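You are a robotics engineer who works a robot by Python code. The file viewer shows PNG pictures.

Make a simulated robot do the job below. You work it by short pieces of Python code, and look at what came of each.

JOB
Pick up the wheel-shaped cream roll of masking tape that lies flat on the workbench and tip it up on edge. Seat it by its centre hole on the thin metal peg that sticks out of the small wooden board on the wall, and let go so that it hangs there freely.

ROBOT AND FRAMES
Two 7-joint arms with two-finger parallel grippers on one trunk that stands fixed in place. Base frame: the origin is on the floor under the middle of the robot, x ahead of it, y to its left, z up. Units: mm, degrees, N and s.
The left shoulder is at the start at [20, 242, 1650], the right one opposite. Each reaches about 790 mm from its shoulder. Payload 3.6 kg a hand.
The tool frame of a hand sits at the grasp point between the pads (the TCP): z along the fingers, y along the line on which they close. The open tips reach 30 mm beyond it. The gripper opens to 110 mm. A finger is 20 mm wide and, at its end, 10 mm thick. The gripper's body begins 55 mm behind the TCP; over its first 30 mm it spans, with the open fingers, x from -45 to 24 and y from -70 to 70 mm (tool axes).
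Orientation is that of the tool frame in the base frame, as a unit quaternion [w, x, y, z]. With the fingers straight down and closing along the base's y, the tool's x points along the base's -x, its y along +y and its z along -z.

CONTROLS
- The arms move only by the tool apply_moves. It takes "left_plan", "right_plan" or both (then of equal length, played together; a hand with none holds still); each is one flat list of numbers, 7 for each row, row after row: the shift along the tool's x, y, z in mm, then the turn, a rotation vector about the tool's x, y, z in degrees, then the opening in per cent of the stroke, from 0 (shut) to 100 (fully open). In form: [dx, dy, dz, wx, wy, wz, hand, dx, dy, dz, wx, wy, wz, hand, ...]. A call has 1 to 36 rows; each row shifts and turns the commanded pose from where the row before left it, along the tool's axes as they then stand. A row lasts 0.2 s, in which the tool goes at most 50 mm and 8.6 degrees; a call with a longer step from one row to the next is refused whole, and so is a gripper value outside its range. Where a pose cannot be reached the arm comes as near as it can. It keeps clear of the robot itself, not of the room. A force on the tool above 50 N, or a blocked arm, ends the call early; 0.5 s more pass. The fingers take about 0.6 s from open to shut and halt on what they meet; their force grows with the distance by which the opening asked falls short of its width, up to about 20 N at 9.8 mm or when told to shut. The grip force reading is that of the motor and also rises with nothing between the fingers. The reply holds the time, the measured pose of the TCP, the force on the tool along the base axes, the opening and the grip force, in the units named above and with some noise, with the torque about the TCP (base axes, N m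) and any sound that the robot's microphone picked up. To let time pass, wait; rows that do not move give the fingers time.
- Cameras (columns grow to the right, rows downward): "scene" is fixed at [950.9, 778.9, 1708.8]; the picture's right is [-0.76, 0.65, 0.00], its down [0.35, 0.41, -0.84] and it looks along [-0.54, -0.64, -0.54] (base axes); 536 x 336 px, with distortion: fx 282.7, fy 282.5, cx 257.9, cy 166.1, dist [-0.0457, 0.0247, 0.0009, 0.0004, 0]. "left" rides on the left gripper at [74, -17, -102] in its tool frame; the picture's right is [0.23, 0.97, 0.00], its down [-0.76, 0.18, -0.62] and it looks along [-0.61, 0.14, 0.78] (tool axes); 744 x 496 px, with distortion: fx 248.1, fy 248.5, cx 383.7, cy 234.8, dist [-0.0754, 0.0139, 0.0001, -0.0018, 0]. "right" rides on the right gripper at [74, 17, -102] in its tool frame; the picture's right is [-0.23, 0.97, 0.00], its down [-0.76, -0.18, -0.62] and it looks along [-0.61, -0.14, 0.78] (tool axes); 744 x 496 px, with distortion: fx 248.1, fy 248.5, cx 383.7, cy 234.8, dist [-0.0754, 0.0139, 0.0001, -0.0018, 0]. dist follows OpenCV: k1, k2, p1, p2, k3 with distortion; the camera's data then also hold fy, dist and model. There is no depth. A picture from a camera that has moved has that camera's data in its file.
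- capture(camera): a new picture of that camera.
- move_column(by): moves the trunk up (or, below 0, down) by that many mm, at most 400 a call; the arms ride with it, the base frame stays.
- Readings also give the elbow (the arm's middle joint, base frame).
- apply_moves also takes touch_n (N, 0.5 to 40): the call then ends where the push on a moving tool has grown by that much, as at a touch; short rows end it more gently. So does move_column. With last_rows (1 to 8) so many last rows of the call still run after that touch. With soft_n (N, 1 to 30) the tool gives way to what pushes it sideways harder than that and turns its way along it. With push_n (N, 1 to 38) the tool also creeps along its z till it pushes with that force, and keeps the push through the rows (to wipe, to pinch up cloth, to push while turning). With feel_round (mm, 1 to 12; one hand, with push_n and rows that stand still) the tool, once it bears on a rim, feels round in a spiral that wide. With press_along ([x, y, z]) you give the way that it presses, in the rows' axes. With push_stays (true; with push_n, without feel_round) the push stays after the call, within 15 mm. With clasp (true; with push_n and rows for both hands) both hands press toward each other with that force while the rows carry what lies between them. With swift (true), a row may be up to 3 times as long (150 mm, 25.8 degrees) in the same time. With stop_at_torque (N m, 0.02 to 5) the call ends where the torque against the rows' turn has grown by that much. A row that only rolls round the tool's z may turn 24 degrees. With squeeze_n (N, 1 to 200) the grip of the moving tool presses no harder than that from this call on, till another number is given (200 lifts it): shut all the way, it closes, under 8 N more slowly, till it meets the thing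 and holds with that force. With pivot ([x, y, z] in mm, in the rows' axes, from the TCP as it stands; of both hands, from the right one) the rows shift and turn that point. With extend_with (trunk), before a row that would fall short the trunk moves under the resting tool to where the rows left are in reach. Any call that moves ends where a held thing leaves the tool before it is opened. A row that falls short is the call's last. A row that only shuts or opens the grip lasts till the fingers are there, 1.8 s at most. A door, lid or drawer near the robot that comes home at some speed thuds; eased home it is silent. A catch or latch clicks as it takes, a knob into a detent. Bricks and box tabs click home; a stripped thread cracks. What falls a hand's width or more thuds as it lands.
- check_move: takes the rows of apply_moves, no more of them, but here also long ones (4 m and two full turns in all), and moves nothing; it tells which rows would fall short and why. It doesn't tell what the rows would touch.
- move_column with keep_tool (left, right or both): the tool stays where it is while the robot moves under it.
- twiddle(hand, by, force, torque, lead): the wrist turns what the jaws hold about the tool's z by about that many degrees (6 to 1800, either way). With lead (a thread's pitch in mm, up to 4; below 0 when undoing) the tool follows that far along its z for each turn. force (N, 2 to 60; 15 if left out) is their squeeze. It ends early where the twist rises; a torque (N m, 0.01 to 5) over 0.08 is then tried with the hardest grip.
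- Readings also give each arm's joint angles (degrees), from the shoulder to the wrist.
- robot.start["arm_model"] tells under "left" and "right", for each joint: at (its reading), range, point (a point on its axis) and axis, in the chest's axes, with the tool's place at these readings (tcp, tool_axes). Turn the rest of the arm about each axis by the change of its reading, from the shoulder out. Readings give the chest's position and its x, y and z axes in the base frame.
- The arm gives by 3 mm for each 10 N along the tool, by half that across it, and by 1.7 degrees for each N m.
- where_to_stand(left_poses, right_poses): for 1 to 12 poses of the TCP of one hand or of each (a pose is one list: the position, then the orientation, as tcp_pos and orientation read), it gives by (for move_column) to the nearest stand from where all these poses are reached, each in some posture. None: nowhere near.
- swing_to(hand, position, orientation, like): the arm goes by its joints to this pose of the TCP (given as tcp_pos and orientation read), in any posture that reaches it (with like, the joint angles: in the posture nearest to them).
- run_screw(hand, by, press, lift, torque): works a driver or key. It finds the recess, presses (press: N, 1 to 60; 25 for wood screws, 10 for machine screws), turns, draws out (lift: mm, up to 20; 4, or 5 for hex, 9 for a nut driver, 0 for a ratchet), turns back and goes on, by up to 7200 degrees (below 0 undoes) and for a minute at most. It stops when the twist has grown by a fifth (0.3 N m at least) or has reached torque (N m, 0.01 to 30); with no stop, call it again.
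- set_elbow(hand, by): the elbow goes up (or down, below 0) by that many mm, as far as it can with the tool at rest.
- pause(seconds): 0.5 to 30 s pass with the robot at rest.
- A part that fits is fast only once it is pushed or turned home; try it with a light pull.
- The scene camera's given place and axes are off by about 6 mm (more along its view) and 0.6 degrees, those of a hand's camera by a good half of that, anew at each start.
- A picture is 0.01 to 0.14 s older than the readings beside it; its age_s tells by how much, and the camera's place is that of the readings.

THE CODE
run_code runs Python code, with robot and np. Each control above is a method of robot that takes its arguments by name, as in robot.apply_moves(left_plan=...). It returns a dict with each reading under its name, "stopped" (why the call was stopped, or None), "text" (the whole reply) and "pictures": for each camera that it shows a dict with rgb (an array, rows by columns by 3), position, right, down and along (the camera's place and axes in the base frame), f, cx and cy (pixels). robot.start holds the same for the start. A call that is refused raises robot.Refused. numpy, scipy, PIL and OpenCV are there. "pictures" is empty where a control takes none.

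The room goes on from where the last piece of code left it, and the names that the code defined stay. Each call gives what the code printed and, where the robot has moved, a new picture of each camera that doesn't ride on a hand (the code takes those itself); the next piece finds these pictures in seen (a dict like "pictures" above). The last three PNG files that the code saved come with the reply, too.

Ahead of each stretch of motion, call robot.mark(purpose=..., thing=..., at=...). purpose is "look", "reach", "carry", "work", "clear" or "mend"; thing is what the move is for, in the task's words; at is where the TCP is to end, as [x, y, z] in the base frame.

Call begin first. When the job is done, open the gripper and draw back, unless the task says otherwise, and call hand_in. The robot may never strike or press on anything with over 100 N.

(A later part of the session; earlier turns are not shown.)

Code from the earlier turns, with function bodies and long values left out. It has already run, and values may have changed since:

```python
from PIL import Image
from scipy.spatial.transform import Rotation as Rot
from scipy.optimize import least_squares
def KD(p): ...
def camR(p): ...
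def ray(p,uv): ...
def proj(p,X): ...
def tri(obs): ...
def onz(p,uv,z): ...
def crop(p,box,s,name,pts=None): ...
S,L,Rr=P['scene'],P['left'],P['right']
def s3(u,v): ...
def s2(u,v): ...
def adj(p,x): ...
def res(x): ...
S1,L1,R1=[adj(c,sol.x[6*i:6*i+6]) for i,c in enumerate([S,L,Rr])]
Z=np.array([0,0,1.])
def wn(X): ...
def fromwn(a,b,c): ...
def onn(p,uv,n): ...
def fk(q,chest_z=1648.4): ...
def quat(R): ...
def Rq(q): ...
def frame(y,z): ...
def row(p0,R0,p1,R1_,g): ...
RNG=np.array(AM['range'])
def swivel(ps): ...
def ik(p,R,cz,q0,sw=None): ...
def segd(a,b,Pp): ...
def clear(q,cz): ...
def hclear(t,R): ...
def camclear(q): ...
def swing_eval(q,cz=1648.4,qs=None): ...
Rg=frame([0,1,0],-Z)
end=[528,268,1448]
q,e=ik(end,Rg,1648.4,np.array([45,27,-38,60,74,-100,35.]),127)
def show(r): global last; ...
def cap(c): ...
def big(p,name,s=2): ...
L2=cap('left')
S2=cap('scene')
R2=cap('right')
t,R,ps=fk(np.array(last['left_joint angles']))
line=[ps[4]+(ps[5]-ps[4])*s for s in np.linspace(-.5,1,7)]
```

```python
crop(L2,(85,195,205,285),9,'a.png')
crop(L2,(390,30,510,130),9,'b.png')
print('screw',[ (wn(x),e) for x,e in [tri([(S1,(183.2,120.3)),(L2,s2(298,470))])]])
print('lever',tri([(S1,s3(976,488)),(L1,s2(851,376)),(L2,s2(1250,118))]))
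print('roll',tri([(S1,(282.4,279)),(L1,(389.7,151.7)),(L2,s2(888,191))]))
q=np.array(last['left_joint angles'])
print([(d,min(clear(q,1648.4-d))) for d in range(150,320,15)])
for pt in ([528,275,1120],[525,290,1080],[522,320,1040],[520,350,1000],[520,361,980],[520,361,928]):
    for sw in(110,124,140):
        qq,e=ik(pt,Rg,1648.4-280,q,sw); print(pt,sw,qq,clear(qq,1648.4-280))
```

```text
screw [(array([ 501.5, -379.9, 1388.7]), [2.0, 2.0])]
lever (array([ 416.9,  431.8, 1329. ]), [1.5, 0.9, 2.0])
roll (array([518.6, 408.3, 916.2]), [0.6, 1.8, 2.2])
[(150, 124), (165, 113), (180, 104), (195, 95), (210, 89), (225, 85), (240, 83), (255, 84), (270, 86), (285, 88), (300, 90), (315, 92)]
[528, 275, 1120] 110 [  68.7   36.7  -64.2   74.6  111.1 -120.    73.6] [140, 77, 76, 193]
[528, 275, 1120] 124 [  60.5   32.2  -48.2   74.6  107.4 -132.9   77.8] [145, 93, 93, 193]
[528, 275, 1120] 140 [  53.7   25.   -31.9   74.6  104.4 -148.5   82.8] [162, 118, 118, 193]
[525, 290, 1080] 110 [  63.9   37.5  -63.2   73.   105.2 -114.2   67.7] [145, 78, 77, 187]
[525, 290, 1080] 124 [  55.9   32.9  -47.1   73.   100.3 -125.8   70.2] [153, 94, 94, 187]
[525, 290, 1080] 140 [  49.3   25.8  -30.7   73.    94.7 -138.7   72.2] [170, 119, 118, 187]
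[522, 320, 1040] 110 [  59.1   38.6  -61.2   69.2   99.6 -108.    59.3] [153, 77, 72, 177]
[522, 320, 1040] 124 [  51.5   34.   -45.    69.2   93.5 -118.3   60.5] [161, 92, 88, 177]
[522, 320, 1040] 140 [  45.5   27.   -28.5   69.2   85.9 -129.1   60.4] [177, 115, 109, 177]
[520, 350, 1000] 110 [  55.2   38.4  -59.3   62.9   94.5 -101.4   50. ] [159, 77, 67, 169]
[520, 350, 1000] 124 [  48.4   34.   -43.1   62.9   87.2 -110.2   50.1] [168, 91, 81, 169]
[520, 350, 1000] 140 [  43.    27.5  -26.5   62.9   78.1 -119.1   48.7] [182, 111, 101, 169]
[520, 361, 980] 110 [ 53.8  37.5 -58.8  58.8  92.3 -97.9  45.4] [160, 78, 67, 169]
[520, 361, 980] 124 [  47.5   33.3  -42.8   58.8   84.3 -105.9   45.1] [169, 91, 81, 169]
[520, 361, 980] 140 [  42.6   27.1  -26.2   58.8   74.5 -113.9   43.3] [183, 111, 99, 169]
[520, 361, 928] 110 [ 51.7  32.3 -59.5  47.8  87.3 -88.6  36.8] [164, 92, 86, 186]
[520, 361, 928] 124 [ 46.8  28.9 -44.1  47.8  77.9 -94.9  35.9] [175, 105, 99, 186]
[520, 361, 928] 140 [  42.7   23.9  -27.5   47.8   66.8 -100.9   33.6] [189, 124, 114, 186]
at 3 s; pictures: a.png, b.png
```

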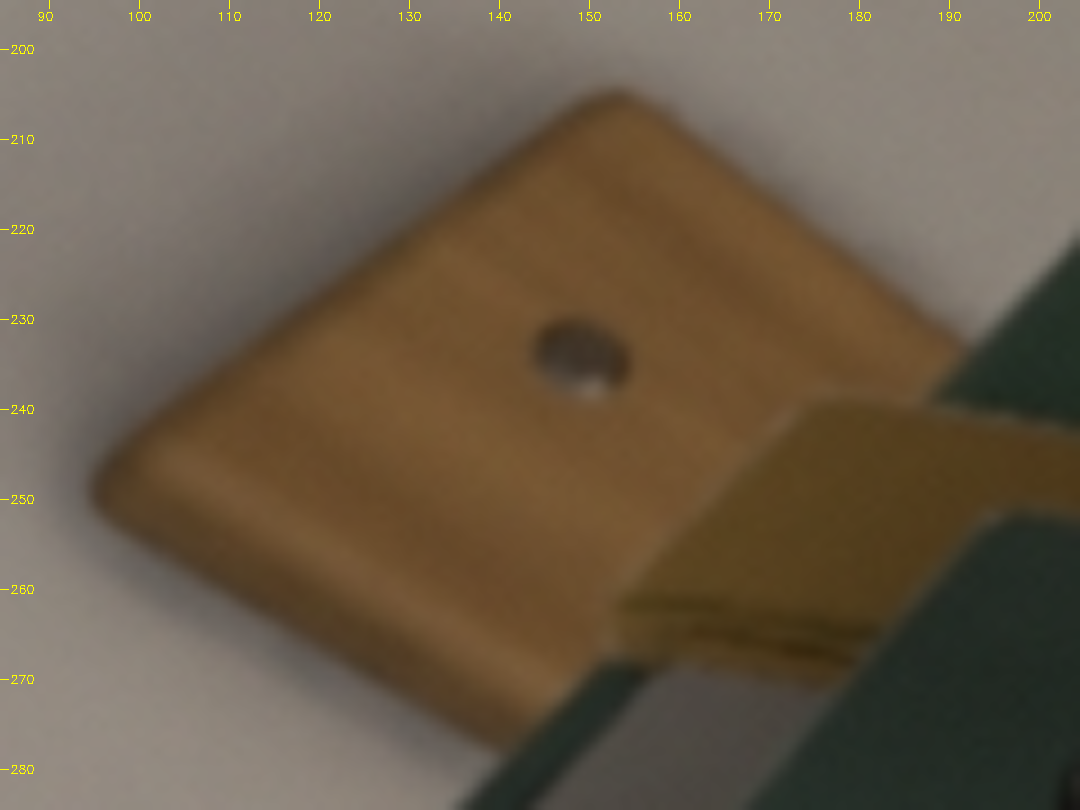

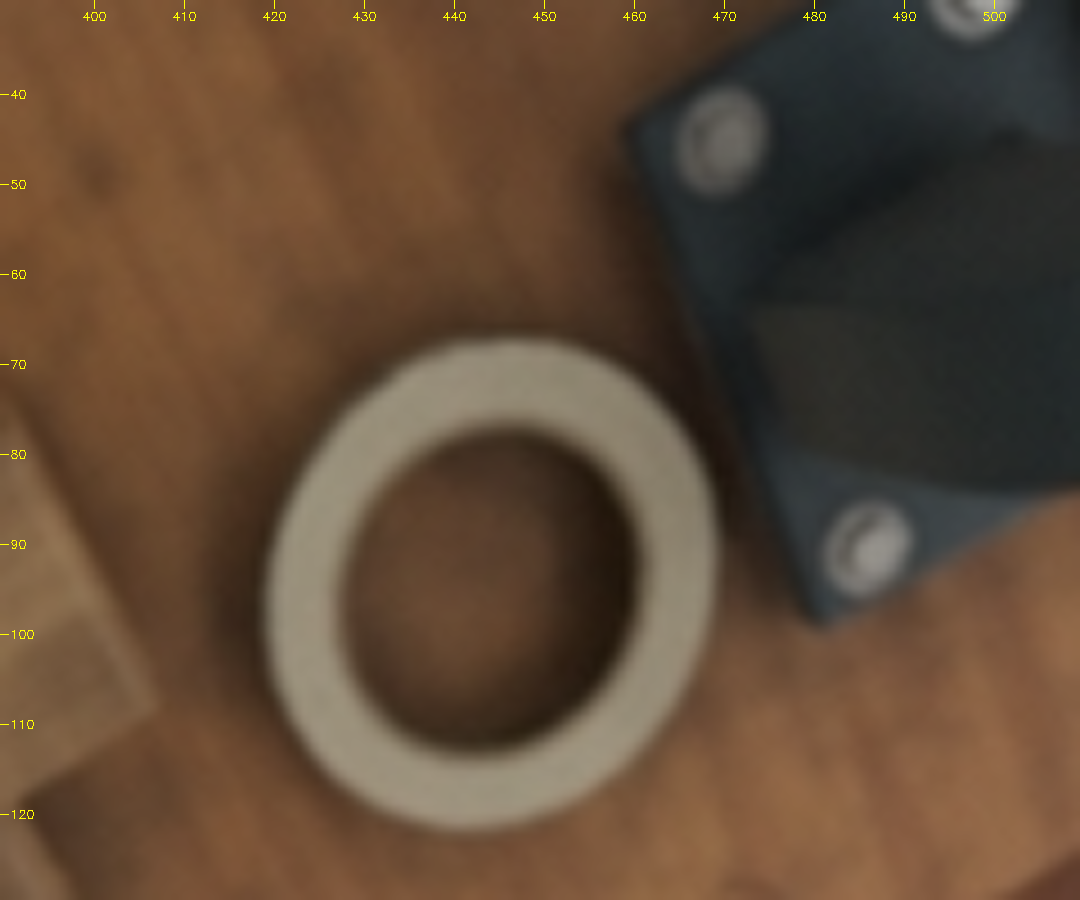

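```python
r=robot.move_column(by=-170); show(r)
q=np.array(r['left_joint angles']);cz=r['chest position'][2]
m=min(min(clear(q,cz-d)) for d in range(0,120,10)); print(m)
if r['stopped'] is None and m>75 and abs(r['chest position'][0])<3 and abs(r['chest axes'][0][2])<.01:
    r=robot.move_column(by=-110); show(r)
L3=cap('left');big(L3,'b.png');R3=cap('right');big(R3,'c.png')
```

```text
stopped the arm was blocked (no touch is felt); the commanded pose is now the measured one t 5.8 tcp [524.4, 271.4, 1359.0] wn [ 563.6 -175.9 1359. ] [0.002, -0.001, 1.0, -0.002]
 q [  75.6   37.3  -66.4   76.5  119.6 -126.1   79.9] sw 109 fk [ 527.4  268.1 1360.7] lever [223, 197, 197, 200] chest [-2.5, 4.3, 1555.4] [1.0, 0.0, 0.0003]
 F [0.4, 0.4, 0.8] T [0.0, 0.01, 0.0] w 109.9 g 0.1 | right [281.3, 14.7, 1460.0] [241.5, -242.6, 1780.5] [0.4, -0.7, 0.0]
102
at 6 s; hardest press of base, trunk or arm so far: 44 N; pictures: scene, b.png, c.png
```

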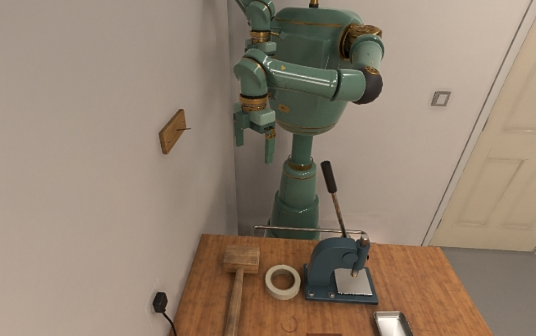

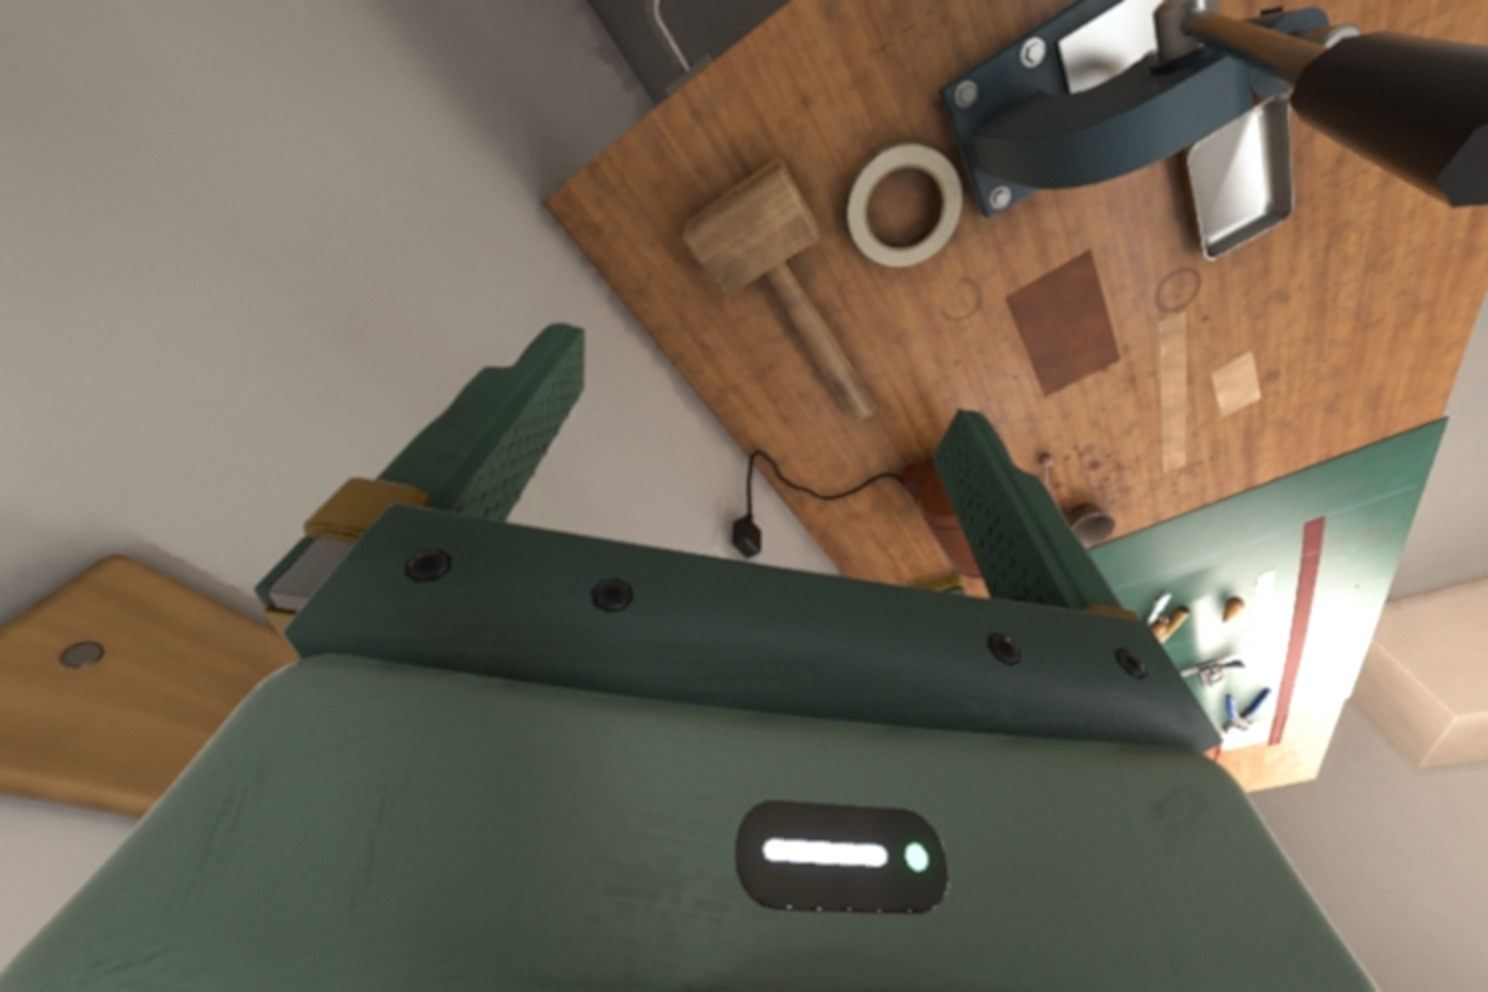

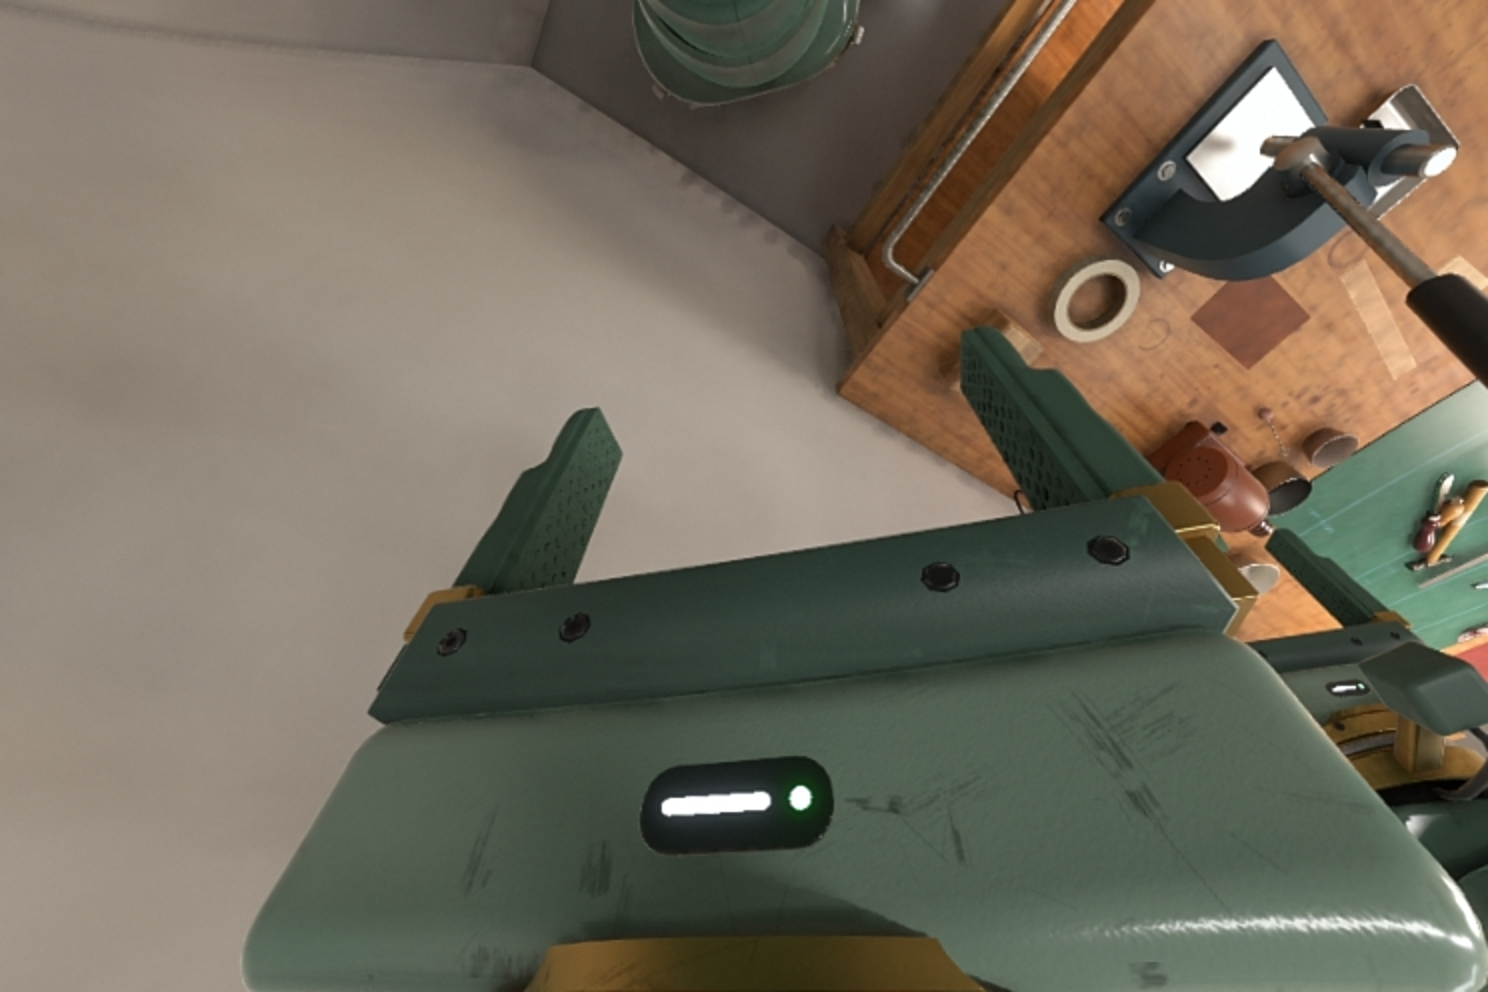

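```python
print(last['text'])
r=robot.capture(camera='scene'); print(r['text']); S3=r['pictures']['scene']
crop(S3,(180,0,400,150),5,'a.png')
AR=robot.start['arm_model']['right'];RR=np.array(AR['range'])
def fkr(q,chest_z):
    R=np.eye(3);t=np.zeros(3);ps=[]
    for i in range(7):
        p=np.array(AR['point'][i]);a=np.array(AR['axis'][i]);a/=np.linalg.norm(a)
        ps.append(R@p+t)
        Ri=Rot.from_rotvec(a*np.radians(q[i]-AR['at'][i])).as_matrix()
        t=R@(p-Ri@p)+t;R=R@Ri
    c=np.array([0,0.3,chest_z])
    return R@np.array(AR['tcp'])+t+c, R@np.array(AR['tool_axes']).T, np.array(ps)+c
def ikr(p,R,cz,q0,sw):
    def f(q):
        t,Rt,ps=fkr(q,cz)
        return np.r_[t-p,5*np.degrees(Rot.from_matrix(R.T@Rt).as_rotvec()),0.2*(swivel(ps)-sw)]
    s=least_squares(f,np.clip(q0,RR[:,0]+.1,RR[:,1]-.1),bounds=(RR[:,0],RR[:,1]))
    return s.x,np.linalg.norm(s.fun[:6])
qr=np.array(last['right_joint angles']);cz=last['chest position'][2]
t,R,ps=fkr(qr,cz);print(t,swivel(ps),swivel(fkr(AR['at'],cz)[2]),[wn(p) for p in ps])
for tp in([284,10,1463],[280,100,1463],[290,140,1480],[260,140,1500],[290,160,1520]):
    print(tp);qq=qr
    for sw in(-25,-40,-55,-70,-90,-110,-130):
        qq,e=ikr(tp,Rg,cz,qq,sw);ps=fkr(qq,cz)[2];print('  ',sw,round(swivel(ps)),qq,round(e,1),wn(ps[3]))
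```

```text
clock: 5.8
left_tcp_pos: [524.4, 271.4, 1359.0]
left_orientation: [0.002, -0.001, 1.0, -0.002]
left_wrist_force: [0.4, 0.4, 0.8]
left_ft_torque: [0.0, 0.01, 0.0]
left_gripper_width: 109.9
left_grasp_force: 0.1
left_joint angles: [75.6, 37.3, -66.4, 76.5, 119.6, -126.1, 79.9]
left_elbow: [277.7, 408.8, 1501.4]
right_tcp_pos: [281.3, 14.7, 1460.0]
right_orientation: [0.001, -0.001, 1.0, -0.004]
right_wrist_force: [0.4, -0.7, 0.0]
right_ft_torque: [0.03, 0.01, 0.01]
right_gripper_width: 109.8
right_grasp_force: 0.1
right_joint angles: [137.8, 5.2, -115.6, 113.6, 151.9, -70.3, 104.2]
right_elbow: [241.5, -242.6, 1780.5]
the right forearm leant on something, up to 49 N
trunk travel left (down, up): [-668.0, 95.0]
chest position: [-2.5, 4.3, 1555.4]
chest axes: [[1.0, 0.0, 0.0003], [0.0, 1.0, -0.003], [-0.0003, 0.003, 1.0]]
hardest press of base, trunk or arm so far: 44 N
stops so far: 1
stopped: the arm was blocked (no touch is felt); the commanded pose is now the measured one
taken
[ 283.5   11.1 1460.6] -40.99182405423018 -36.115386593055085 [array([-108.3, -137.2, 1555.6]), array([-156.1, -185.5, 1555.6]), array([-117.6, -235.7, 1624.7]), array([  -1.5, -341.6, 1779.1]), array([  80.6, -300.1, 1749.6]), array([ 209.6, -190.9, 1650.6]), array([ 209.5, -191. , 1595.6])]
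[284, 10, 1463]
   -25 -25 [ 148.9   -0.8 -125.3  113.6  164.   -60.    88.1] 0.0 [ -11.7 -289.1 1813.7]
   -40 -40 [ 138.8    5.2 -116.3  113.6  153.   -69.7  103. ] 0.0 [  -4.4 -339.2 1782.7]
   -55 -55 [ 127.4    9.6 -105.9  113.6  146.   -82.4  116.3] 0.0 [   6.4 -380.8 1739.1]
   -70 -70 [115.3  11.8 -94.8 113.6 142.8 -97.2 128.5] 0.0 [  19.9 -409.3 1686.7]
   -90 -90 [  98.9   11.   -79.6  113.6  144.1 -120.4  145.4] 0.0 [  40.3 -423.8 1609.2]
   -110 -110 [  83.4    6.1  -65.4  113.6  157.5 -152.5  170.8] 0.0 [  61.2 -410.1 1531.7]
   -130 -111 [  82.9    5.9  -64.9  113.6  158.4 -153.9  172. ] 0.2 [  61.8 -409.2 1529.3]
[280, 100, 1463]
   -25 -30 [ 141.1  -11.8 -116.4   97.3  164.   -69.3   99. ] 0.1 [  48.  -261.7 1780.9]
   -40 -40 [ 134.5   -9.  -110.9   97.3  156.8  -75.2  107.6] 0.0 [  56.3 -289.1 1761.4]
   -55 -55 [ 124.1   -6.  -101.8   97.3  148.5  -86.5  119.7] 0.0 [  70.  -323.8 1722.8]
   -70 -70 [ 113.3   -4.6  -92.4   97.3  143.4 -100.   130.8] 0.0 [  83.8 -346.8 1676.4]
   -90 -90 [  98.8   -5.6  -79.8   97.3  141.6 -121.3  146. ] 0.0 [ 101.  -356.9 1607.9]
   -110 -110 [  84.8   -9.6  -67.8   97.3  149.3 -149.8  167.1] 0.0 [ 114.6 -342.5 1539.4]
   -130 -113 [  82.9  -10.5  -66.2   97.3  152.5 -155.7  172. ] 0.2 [ 116.2 -338.5 1529.8]
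[290, 140, 1480]
   -25 -37 [ 135.6  -16.  -111.2   85.2  164.   -80.3  104.5] 0.2 [  73.3 -255.2 1757.4]
   -40 -40 [ 133.6  -15.2 -109.3   85.1  161.7  -82.2  107. ] 0.0 [  76.3 -262.8 1751.1]
   -55 -55 [ 123.8  -12.8 -100.2   85.1  152.8  -92.2  118.2] 0.0 [  90.  -292.9 1717.3]
   -70 -70 [ 113.9  -11.8  -90.9   85.1  146.7 -104.4  128.8] 0.0 [ 103.6 -312.6 1676.5]
   -90 -90 [ 100.7  -13.   -78.6   85.1  143.  -124.   143.3] 0.0 [ 119.9 -320.8 1616.3]
   -110 -110 [  87.8  -16.9  -66.6   85.1  147.8 -150.4  162.9] 0.0 [ 132.5 -307.5 1556.2]
   -130 -115 [  84.5  -18.4  -63.6   85.1  153.4 -161.3  172. ] 0.2 [ 135.  -300.5 1541. ]
[260, 140, 1500]
   -25 -39 [ 137.4  -14.4 -105.8   88.6  164.   -82.9  110.5] 0.2 [  63.8 -255.6 1767.6]
   -40 -40 [ 136.6  -14.3 -105.2   88.5  163.3  -83.6  111.4] 0.0 [  65.2 -258.2 1765.3]
   -55 -55 [126.5 -12.4 -96.4  88.5 154.9 -93.8 123.1] 0.0 [  82.8 -288.2 1730.6]
   -70 -70 [ 116.2  -12.   -87.4   88.5  149.4 -106.3  134.3] 0.0 [ 100.  -307.4 1688.8]
   -90 -90 [ 102.6  -14.   -75.6   88.5  147.  -126.6  150.2] 0.0 [ 120.5 -314.3 1627.2]
   -110 -109 [  90.   -18.4  -64.9   88.5  154.6 -154.   172. ] 0.0 [ 135.3 -300.2 1568.1]
   -130 -109 [  90.   -18.4  -64.9   88.5  154.6 -154.1  172. ] 0.3 [ 135.3 -300.2 1567.8]
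[290, 160, 1520]
   -25 -46 [ 131.8  -17.  -102.4   76.3  164.   -94.5  112.5] 0.4 [  83.9 -256.5 1744.1]
   -40 -46 [ 131.7  -17.  -102.4   76.3  164.   -94.7  112.6] 0.1 [  84.2 -256.7 1743.8]
   -55 -55 [ 126.3  -16.2  -96.8   76.2  159.1 -100.3  118.8] 0.0 [  93.  -270.8 1725.6]
   -70 -70 [ 117.1  -15.8  -87.3   76.2  152.7 -111.5  129.3] 0.0 [ 108.  -287.7 1689.9]
   -90 -90 [ 104.9  -17.7  -74.7   76.2  148.6 -130.1  144.3] 0.0 [ 126.4 -294.  1637.1]
   -110 -110 [  93.1  -22.   -62.5   76.2  154.6 -157.3  166.3] 0.0 [ 141.  -281.1 1584.3]
   -130 -113 [  91.5  -22.8  -60.9   76.2  158.2 -163.7  172. ] 0.2 [ 142.6 -277.8 1577.1]
at 6 s; hardest press of base, trunk or arm so far: 44 N; pictures: a.png
```

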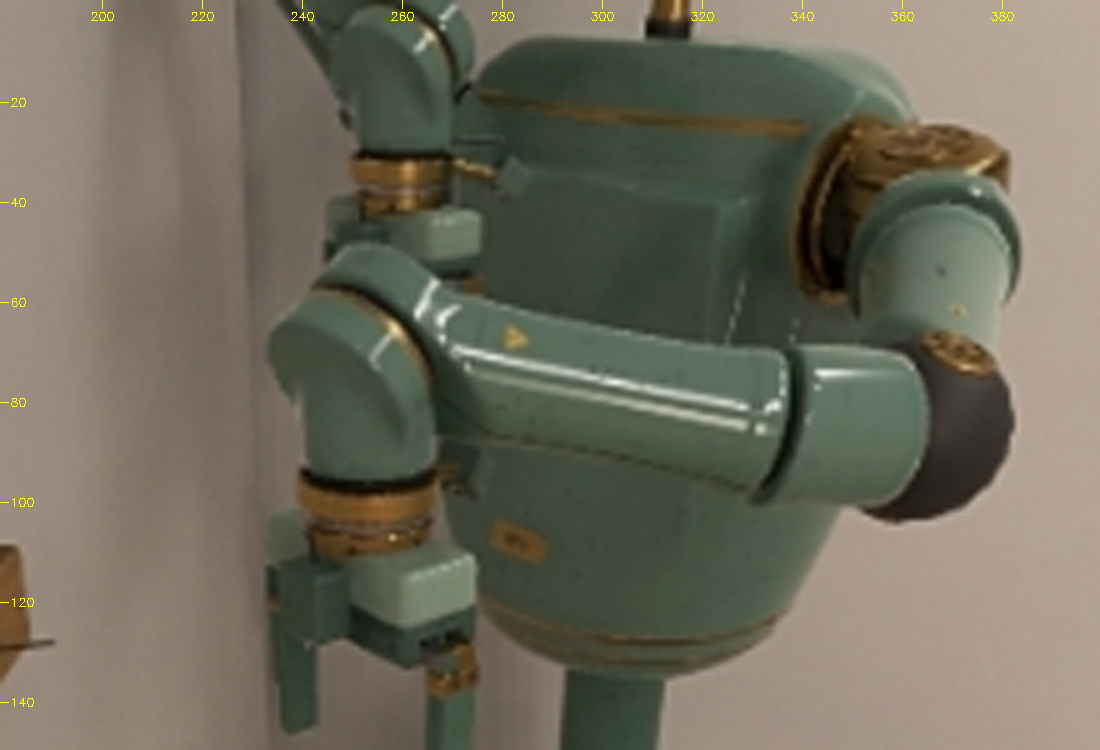

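```python
tp=[280,150,1515]
qq=qr;worst=0
for sw in(-50,-70,-85,-100):
    qq,e=ikr(tp,Rg,cz,qq,sw);worst=min(worst,wn(fkr(qq,cz)[2][3])[1])
qe,e=ikr(tp,Rg,cz,qr,-55)
path=[wn(fkr(qr+(qe-qr)*s,cz)[2][3])[1] for s in np.linspace(0,1,9)]
print(worst,qe,np.array(path))
if worst>-312 and np.all(np.diff(path)>0):
    robot.mark(purpose='mend',thing='right arm off the wall',at=tp)
    try:
        r=robot.swing_to(hand='right',position=tp,orientation=quat(Rg),like=[float(v) for v in qe]); show(r); print(r['text']); print(wn(np.array(r['right_elbow'])))
    except robot.Refused as ex: print('refused',ex)
```

```text
-304.69296945479687 [126.6 -14.1 -96.6  81.3 157.8 -98.  120.3] [-341.6 -335.  -328.1 -320.9 -313.3 -305.4 -297.2 -288.7 -279.9]
stopped None t 7.4 tcp [528.7, 268.7, 1356.8] wn [ 564.8 -180.9 1356.8] [0.001, 0.0, 1.0, -0.001]
 q [  75.5   37.3  -66.4   76.4  119.6 -126.1   79.8] sw 109 fk [ 527.2  268.5 1360. ] lever [223, 197, 197, 199] chest [1.3, 1.3, 1555.7] [1.0, 0.0, -0.0025]
 F [0.1, 0.2, 0.5] T [0.02, 0.02, 0.02] w 109.9 g 0.1 | right [280.0, 150.8, 1513.9] [259.0, -139.7, 1732.3] [-0.8, 0.4, -0.8]
clock: 7.4
left_tcp_pos: [528.7, 268.7, 1356.8]
left_orientation: [0.001, 0.0, 1.0, -0.001]
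left_wrist_force: [0.1, 0.2, 0.5]
left_ft_torque: [0.02, 0.02, 0.02]
left_gripper_width: 109.9
left_grasp_force: 0.1
left_joint angles: [75.5, 37.3, -66.4, 76.4, 119.6, -126.1, 79.8]
left_elbow: [277.7, 408.8, 1501.4]
right_tcp_pos: [280.0, 150.8, 1513.9]
right_orientation: [0.0, 0.001, 1.0, 0.001]
right_wrist_force: [-0.8, 0.4, -0.8]
right_ft_torque: [-0.02, 0.06, -0.02]
right_gripper_width: 109.8
right_grasp_force: 0.1
right_joint angles: [127.2, -14.1, -96.7, 81.6, 158.1, -97.6, 120.4]
right_elbow: [259.0, -139.7, 1732.3]
the right forearm leant on something, up to 17 N
trunk travel left (down, up): [-668.0, 95.0]
chest position: [1.3, 1.3, 1555.7]
chest axes: [[1.0, 0.0, -0.0025], [0.0, 1.0, -0.0002], [0.0025, 0.0002, 1.0]]
hardest press of base, trunk or arm so far: 44 N
stops so far: 1
[  85.8 -281.5 1732.3]
at 7 s; hardest press of base, trunk or arm so far: 44 N; pictures: scene
```

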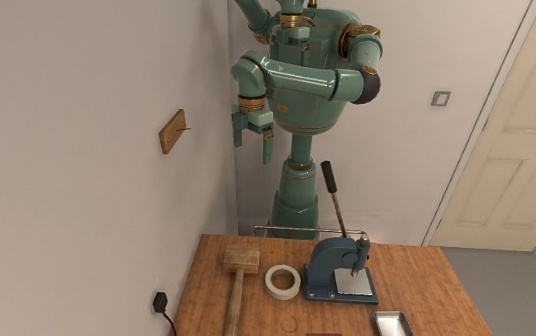

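```python
q=np.array(last['left_joint angles']);cz=last['chest position'][2]
mid=RNG.mean(1);half=(RNG[:,1]-RNG[:,0])/2
def scan(pt,R,cz,qs,sws=(70,85,100,115,130,145)):
    out=[];qq=qs
    for sw in sws:
        qq,e=ik(pt,R,cz,qs,sw);out.append((min(clear(qq,cz)),round(float(np.sum(((qq-mid)/half)**2)),2)) if e<1 else None)
    return out
for pt,c in [([510,235,1270],cz),([505,215,1220],cz),([505,215,1180],cz-40),([505,215,1120],cz-100),([505,215,1055],cz-165),([512,270,1030],cz-165),([517,320,1000],cz-165),([519,360,975],cz-165),([519,360,928],cz-165),([535,363,975],cz-180),([535,363,928],cz-180)]:
    print(pt,round(c),scan(pt,Rg,c,q))
print('now',scan(last['left_tcp_pos'],Rg,cz,q))
```

```text
[510, 235, 1270] 1556 [(213, 1.78), (188, 1.58), (163, 1.47), (145, 1.46), (140, 1.54), (151, 1.71)]
[505, 215, 1220] 1556 [(190, 1.7), (165, 1.5), (145, 1.37), (137, 1.34), (142, 1.38), (160, 1.47)]
[505, 215, 1180] 1516 [(159, 1.7), (135, 1.5), (120, 1.37), (120, 1.34), (134, 1.38), (158, 1.47)]
[505, 215, 1120] 1456 [(119, 1.7), (102, 1.5), (102, 1.37), (117, 1.34), (139, 1.38), (167, 1.47)]
[505, 215, 1055] 1391 [(99, 1.7), (99, 1.5), (109, 1.37), (126, 1.34), (149, 1.38), (178, 1.47)]
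[512, 270, 1030] 1391 [(76, 1.57), (80, 1.36), (90, 1.22), (106, 1.17), (127, 1.19), (152, 1.25)]
[517, 320, 1000] 1391 [(63, 1.48), (67, 1.26), (76, 1.11), (90, 1.04), (108, 1.03), (127, 1.06)]
[519, 360, 975] 1391 [(53, 1.45), (57, 1.23), (65, 1.07), (77, 0.99), (91, 0.96), (107, 0.96)]
[519, 360, 928] 1391 [(75, 1.55), (78, 1.32), (86, 1.16), (96, 1.05), (108, 0.99), (121, 0.97)]
[535, 363, 975] 1376 [(54, 1.55), (58, 1.32), (65, 1.16), (77, 1.06), (91, 1.01), (107, 1.01)]
[535, 363, 928] 1376 [(80, 1.7), (83, 1.47), (89, 1.29), (98, 1.17), (109, 1.09), (121, 1.05)]
now [(200, 1.98), (200, 1.77), (200, 1.67), (184, 1.68), (167, 1.86), (162, 2.12)]
at 7 s; hardest press of base, trunk or arm so far: 44 N; pictures: none, as the robot has not moved
```

```python
from scipy.spatial.transform import Slerp
from scipy.interpolate import CubicSpline, PchipInterpolator
def cur(): return np.array(last['left_tcp_pos']),Rq(last['left_orientation'])
def rows(poses,start=None):
    p,R=cur() if start is None else start; out=[]
    for p1,R1_,g in poses:
        out+=row(p,R,p1,R1_,g);p,R=np.array(p1),R1_
    return [float(v) for v in out]
def ease(n): 
    s=np.arange(1,n+1)/n; return s*s*(3-2*s)
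def lin(p1,R1_,n,g0,g1):
    p,R=cur();sl=Slerp([0,1],Rot.from_matrix([R,R1_]))
    return [(p+(np.array(p1)-p)*s,sl(min(s,1)).as_matrix(),g0+(g1-g0)*s) for s in ease(n)]
robot.mark(purpose='reach',thing='roll of masking tape',at=[519,360,928])
r=robot.apply_moves(left_plan=rows(lin([510,232,1225],Rg,7,100,46))); show(r); print(wn(np.array(r['right_elbow'])))
if r['stopped'] is None:
    r=robot.move_column(by=float(1385-r['chest position'][2])); show(r); print(wn(np.array(r['right_elbow']))); print(r['text'][-330:])
L4=cap('left');big(L4,'b.png')
```

```text
stopped None t 9.7 tcp [509.9, 231.8, 1226.3] wn [ 525.5 -193.9 1226.3] [-0.002, 0.0, 1.0, 0.002]
 q [  61.    33.1  -67.2   76.4  100.5 -109.5   73.8] sw 109 fk [ 508.2  232.  1229.1] lever [188, 136, 136, 220] chest [1.5, 1.3, 1555.7] [1.0, 0.0, -0.0026]
 F [-1.1, -0.9, 0.1] T [0.0, 0.0, 0.0] w 50.8 g 0.1 | right [280.2, 150.7, 1513.9] [259.0, -139.7, 1732.3] [-0.1, -0.1, -0.5]
[  85.8 -281.5 1732.3]
stopped None t 12.3 tcp [509.7, 231.6, 1056.3] wn [ 525.2 -193.9 1056.3] [-0.002, 0.0, 1.0, 0.002]
 q [  64.3   35.2  -71.2   79.5  102.  -107.1   75.1] sw 106 fk [ 507.9  231.5 1072.7] lever [145, 101, 101, 228] chest [9.6, 0.2, 1385.0] [0.9996, 0.0, -0.0283]
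 F [-0.5, 0.4, 0.6] T [0.01, -0.03, 0.04] w 50.8 g 0.1 | right [280.1, 150.1, 1345.3] [263.5, -140.0, 1564.3] [0.5, -0.4, 0.4]
[  88.8 -284.9 1564.3]
_joint angles: [129.4, -14.0, -96.2, 83.1, 158.1, -96.7, 121.3]
right_elbow: [263.5, -140.0, 1564.3]
trunk travel left (down, up): [-497.0, 266.0]
chest position: [9.6, 0.2, 1385.0]
chest axes: [[0.9996, 0.0, -0.0283], [0.0, 1.0, -0.0001], [0.0283, 0.0001, 0.9996]]
hardest press of base, trunk or arm so far: 44 N
stops so far: 1
at 12 s; hardest press of base, trunk or arm so far: 44 N; pictures: scene, b.png
```

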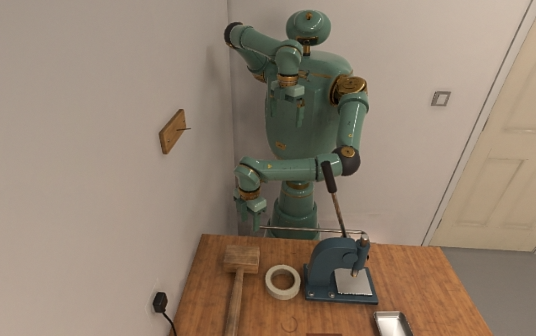

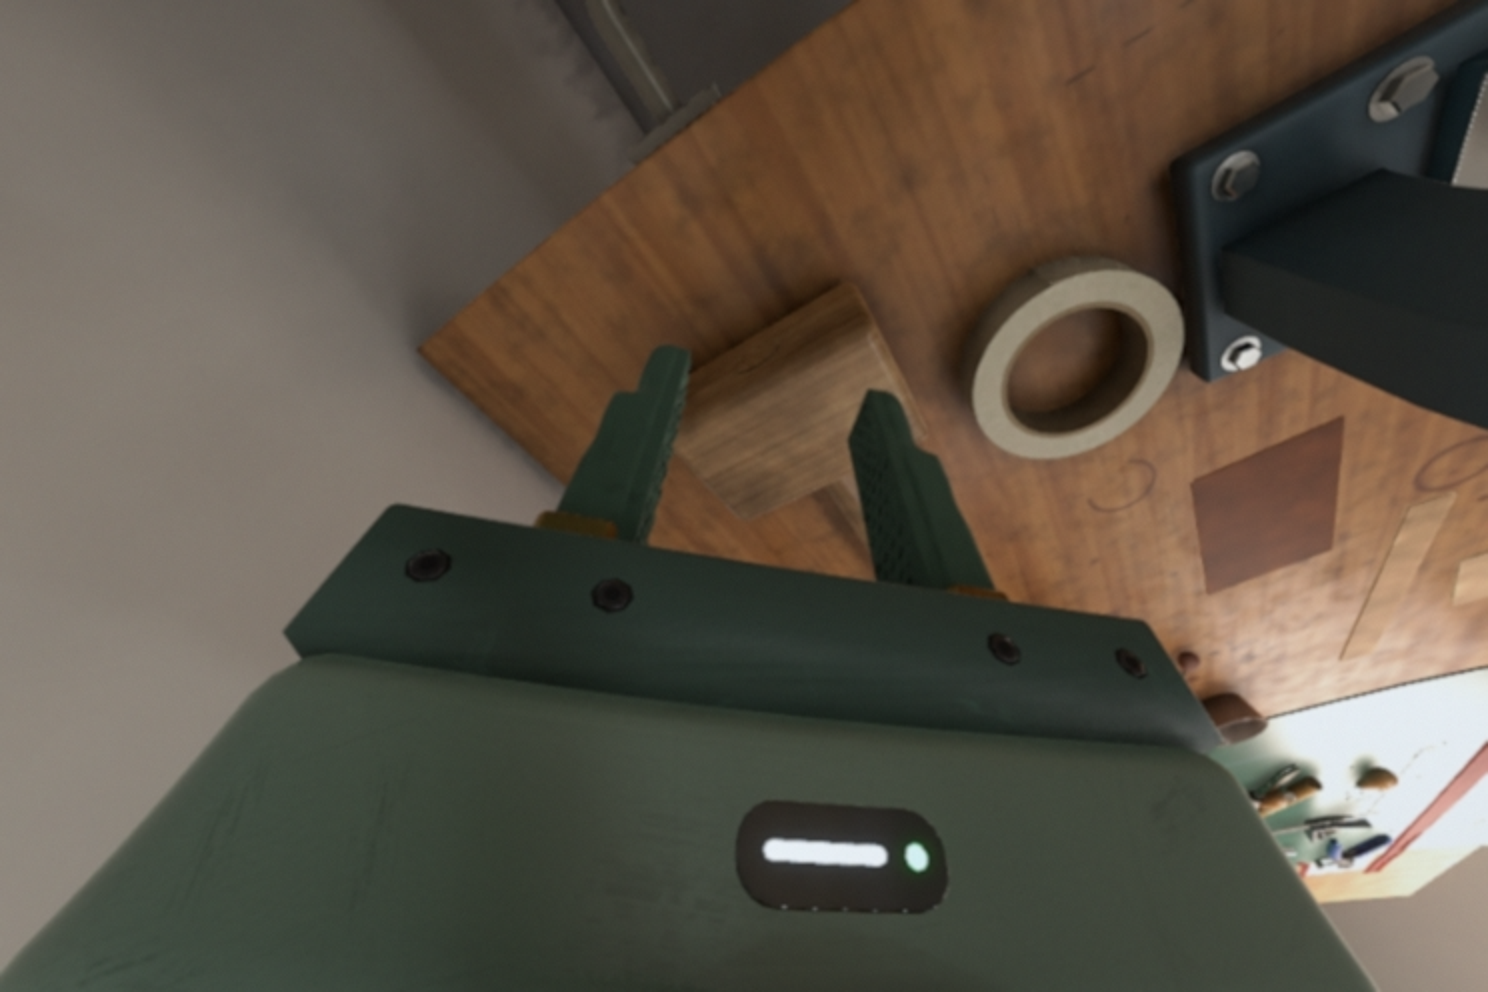

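```python
_fk0=fk
def fk(q,chest_z=None):
    t,R,ps=_fk0(q,0.); o=np.array([0,.3,0]);Rc=np.array(last['chest axes']).T;c=np.array(last['chest position'])
    return Rc@(t-o)+c,Rc@R,(ps-o)@Rc.T+c
show(last)
from scipy.ndimage import map_coordinates,gaussian_filter
def edges(p,C,rad,sign,angs,span=7,ax=(np.array([1.,0,0]),np.array([0,1.,0])),ch=2):
    g=gaussian_filter(p['rgb'][:,:,ch].astype(float),.6);out=[]
    for a in np.radians(angs):
        rr=np.linspace(rad-span,rad+span,57);X=C+rr[:,None]*(np.cos(a)*ax[0]+np.sin(a)*ax[1]);uv=proj(p,X)
        v=map_coordinates(g,[uv[:,1],uv[:,0]],order=3);d=np.gradient(v)*sign;i=np.argmax(d)
        if 2<i<54: out.append(uv[i])
    return out
C=np.array([519,408.5,917.])
views=[L,L2,L3,L4,Rr,S1]
for it in range(2):
    E=[(p,edges(p,C,57,-1,np.arange(0,360,10)),edges(p,C,39,1,np.arange(0,360,10))) for p in views]
    RS=[(k,ray(p,uv)) for p,eo,ei in E for k,l in((0,eo),(1,ei)) for uv in l]
    def f(x):
        r=[]
        for k,(o,d) in RS:
            s=(x[2]-o[2])/d[2];X=o+d*s;r.append((np.linalg.norm(X[:2]-x[:2])-x[3+k])*300/s)
        return r
    s=least_squares(f,np.r_[C,57,39],loss='soft_l1');C=s.x[:3];print(s.x)
for p,eo,ei in E:
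    A=[np.array([onz(p,uv,C[2])[:2] for uv in l]) for l in(eo,ei)]
    s1=least_squares(lambda x:np.r_[np.linalg.norm(A[0]-x[:2],axis=1)-x[2],np.linalg.norm(A[1]-x[:2],axis=1)-x[3]],[519,408,57,39],loss='soft_l1');print('  ',s1.x)
cir=lambda C,r:np.array([C+r*np.array([np.cos(a),np.sin(a),0]) for a in np.linspace(0,6.28,60)])
crop(L4,(470,115,610,240),8,'a.png',proj(L4,np.r_[cir(C,s.x[3]),cir(C,s.x[4]),cir(C-24*Z,s.x[3]),cir(C-24*Z,s.x[4])]))
print('knot',tri([(S1,(271.2,251.5)),(L,(355.5,120.3)),(L2,(400.5,48.5)),(L4,s2(910,178))]))
print('leather',tri([(S1,s3(921,999)),(L2,s2(982,272)),(L3,s2(1005,298)),(L4,s2(1191,483))]))
print('corner',tri([(S1,s3(607,702)),(L,s2(549,298)),(L2,s2(571,187)),(L3,s2(544,203)),(L4,s2(418,349))]))
for a,b,c in[((258,247),(779,172),(871,327)),((256.8,264),(815,216),(928,438)),((223,262),(735,270),(742,518))]:
    X,e=tri([(S1,a),(L2,s2(*b)),(L4,s2(*c))]);print('mallet',X,wn(X),e)
print('mallet low',wn(onz(L4,s2(848,281),894)),onz(L4,s2(848,281),894))
```

```text
stopped None t 12.3 tcp [509.7, 231.6, 1056.3] wn [ 525.2 -193.9 1056.3] [-0.002, 0.0, 1.0, 0.002]
 q [  64.3   35.2  -71.2   79.5  102.  -107.1   75.1] sw 106 fk [ 508.5  231.4 1058.4] lever [138, 100, 100, 235] chest [9.6, 0.2, 1385.0] [0.9996, 0.0, -0.0283]
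 F [-0.5, 0.4, 0.6] T [0.01, -0.03, 0.04] w 50.8 g 0.1 | right [280.1, 150.1, 1345.3] [263.5, -140.0, 1564.3] [0.5, -0.4, 0.4]
[517.  408.7 919.4  57.2  39.2]
[516.9 408.8 919.4  57.2  39.2]
   [517.7 408.6  57.1  38.5]
   [517.1 407.6  57.   38.8]
   [516.9 408.7  57.   38.7]
   [515.9 409.3  57.7  39.7]
   [523.7 410.4  56.7  39.2]
   [520.1 408.7  56.2  38.9]
knot (array([453.7, 288.8, 892.2]), [1.6, 1.6, 0.7, 2.4])
leather (array([578.6, 566.2, 897.2]), [1.3, 0.9, 0.3, 1.2])
corner (array([599.1,  44.6, 890.5]), [1.6, 2.8, 1.1, 1.8, 3.9])
mallet [514.4 279.8 950.1] [ 562.5 -163.   950.1] [2.7, 9.0, 6.8]
mallet [558.2 329.3 947.6] [ 628.4 -158.5  947.6] [1.3, 0.9, 1.0]
mallet [637.4 250.2 946.2] [ 629.  -270.6  946.2] [0.3, 3.2, 3.0]
mallet low [ 553.3 -159.4  894. ] [505.4 275.8 894. ]
at 12 s; hardest press of base, trunk or arm so far: 44 N; pictures: a.png
```

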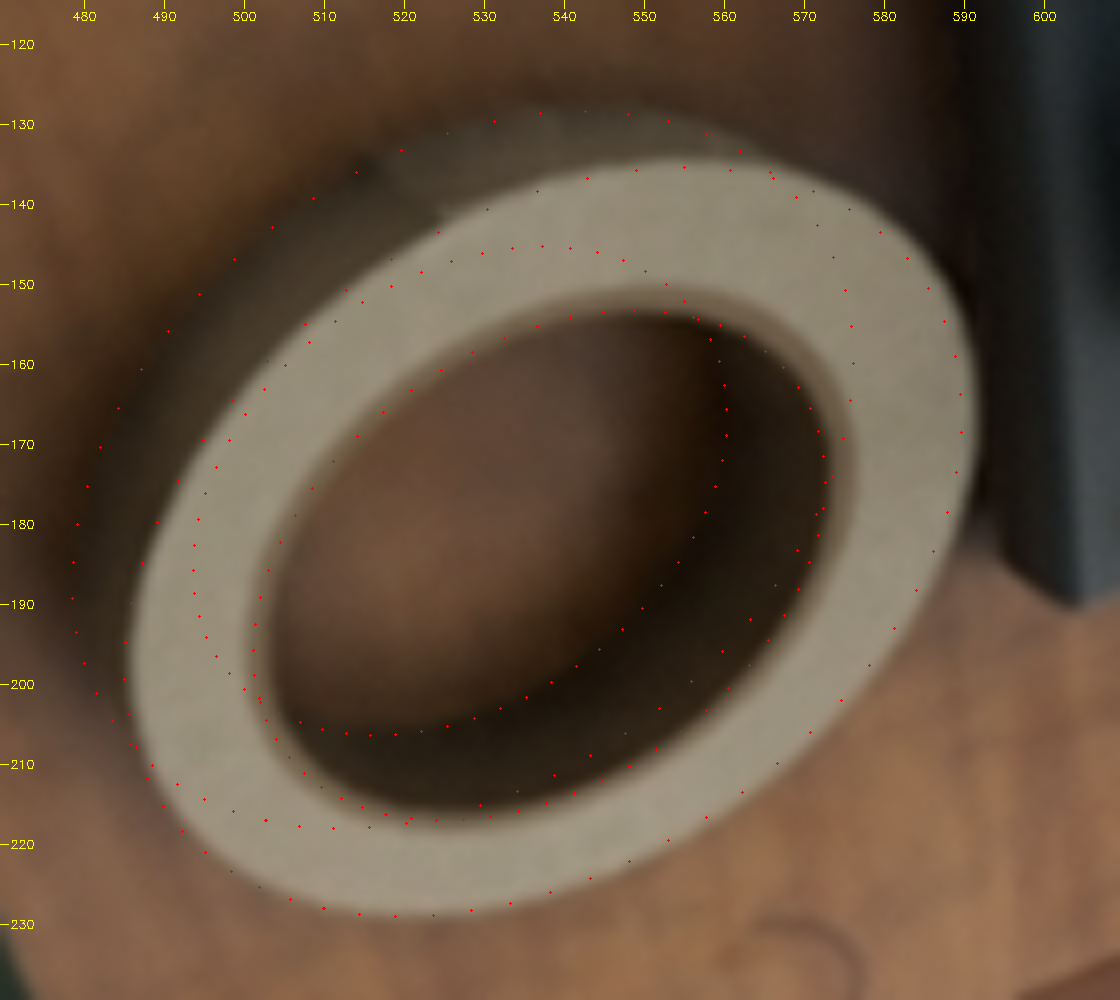

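```python
def bez(Pts,s):
    Pts=[np.array(p,float) for p in Pts]
    while len(Pts)>1: Pts=[a+(b-a)*s for a,b in zip(Pts,Pts[1:])]
    return Pts[0]
p,R=cur();q=np.array(last['left_joint angles'])
ctrl=[p,[514,310,1020],[517,361.3,1012],[517,361.3,962]]
poses=[(bez(ctrl,s),Rg,42) for s in ease(9)]
mins=[]
for pt,_,_ in poses:
    sc=scan(pt,Rg,0,q,(95,106,120,135));mins.append(sc[0][0]);print(pt,'outer finger n',round(wn(pt+[10,-40,0])[1]),sc)
print(robot.check_move(left_plan=rows(poses+[(np.array([517,361.3,928]),Rg,42)]))['text'])
if min(mins)>=62:
    r=robot.apply_moves(left_plan=rows(poses)); show(r)
    L5=cap('left');big(L5,'b.png');S5=cap('scene');crop(S5,(220,120,390,320),5,'a.png')
```

```text
[ 510.1  239.6 1052.7] outer finger n -224 [(87, 1.37), (98, 1.32), (116, 1.32), (142, 1.39)]
[ 511.3  259.9 1043.8] outer finger n -210 [(80, 1.32), (90, 1.26), (108, 1.25), (133, 1.32)]
[ 512.8  286.7 1032.5] outer finger n -192 [(73, 1.24), (82, 1.18), (99, 1.17), (122, 1.22)]
[ 514.3  313.8 1020.6] outer finger n -174 [(64, 1.18), (73, 1.11), (89, 1.09), (110, 1.13)]
[ 515.6  336.3 1007.7] outer finger n -159 [(57, 1.13), (66, 1.06), (81, 1.03), (99, 1.05)]
[516.4 351.4 993.6] outer finger n -149 [(54, 1.09), (62, 1.02), (76, 0.98), (94, 0.99)]
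[516.9 358.9 979.1] outer finger n -144 [(55, 1.07), (63, 1.0), (76, 0.95), (93, 0.96)]
[517.  361.1 967. ] outer finger n -142 [(58, 1.07), (66, 0.99), (79, 0.94), (96, 0.93)]
[517.  361.3 962. ] outer finger n -142 [(59, 1.07), (67, 0.99), (81, 0.93), (97, 0.93)]
every row is in reach
at 12 s; hardest press of base, trunk or arm so far: 44 N; pictures: scene
```

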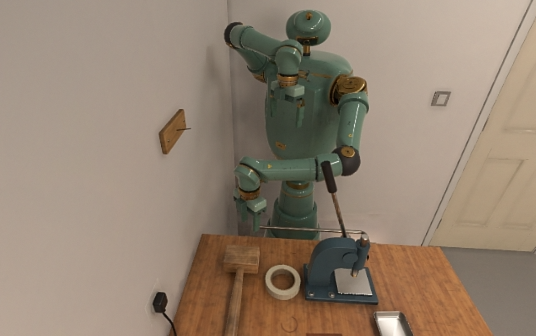

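```python
r=robot.set_elbow(hand='left',by=-80); show(r)
sw=swivel(fk(np.array(r['left_joint angles']))[2])
if r['stopped'] is None and sw>125:
    r=robot.apply_moves(left_plan=rows(poses)); show(r)
    L5=cap('left');big(L5,'b.png');S5=cap('scene');crop(S5,(220,120,390,320),5,'a.png')
```

```text
stopped None t 13.5 tcp [510.0, 232.7, 1056.8] wn [ 526.2 -193.3 1056.8] [-0.001, -0.001, 1.0, 0.0]
 q [  45.9   23.5  -36.1   79.7   92.  -134.5   78.8] sw 138 fk [ 509.3  231.7 1057.6] lever [180, 150, 150, 235] chest [11.4, -0.1, 1384.0] [0.9996, 0.0, -0.0292]
 F [-0.7, 0.6, 0.2] T [0.03, 0.02, -0.03] w 50.8 g 0.1 | right [281.2, 150.9, 1344.3] [266.4, -136.7, 1562.0] [-0.7, 0.4, -0.5]
stopped None t 15.5 tcp [515.5, 361.2, 961.3] wn [ 620.5 -105.9  961.3] [0.002, 0.0, 1.0, 0.0]
 q [  41.4   29.1  -30.6   59.3   74.2 -106.5   41.5] sw 134 fk [516.9 360.4 962.6] lever [181, 108, 96, 172] chest [11.5, 0.2, 1384.0] [0.9996, 0.0, -0.0293]
 F [-0.8, -0.2, 0.0] T [-0.02, -0.03, 0.01] w 46.0 g 0.1 | right [281.3, 151.2, 1344.1] [266.4, -136.7, 1562.0] [-0.4, 0.2, 0.1]
at 16 s; hardest press of base, trunk or arm so far: 44 N; pictures: scene, b.png, a.png
```

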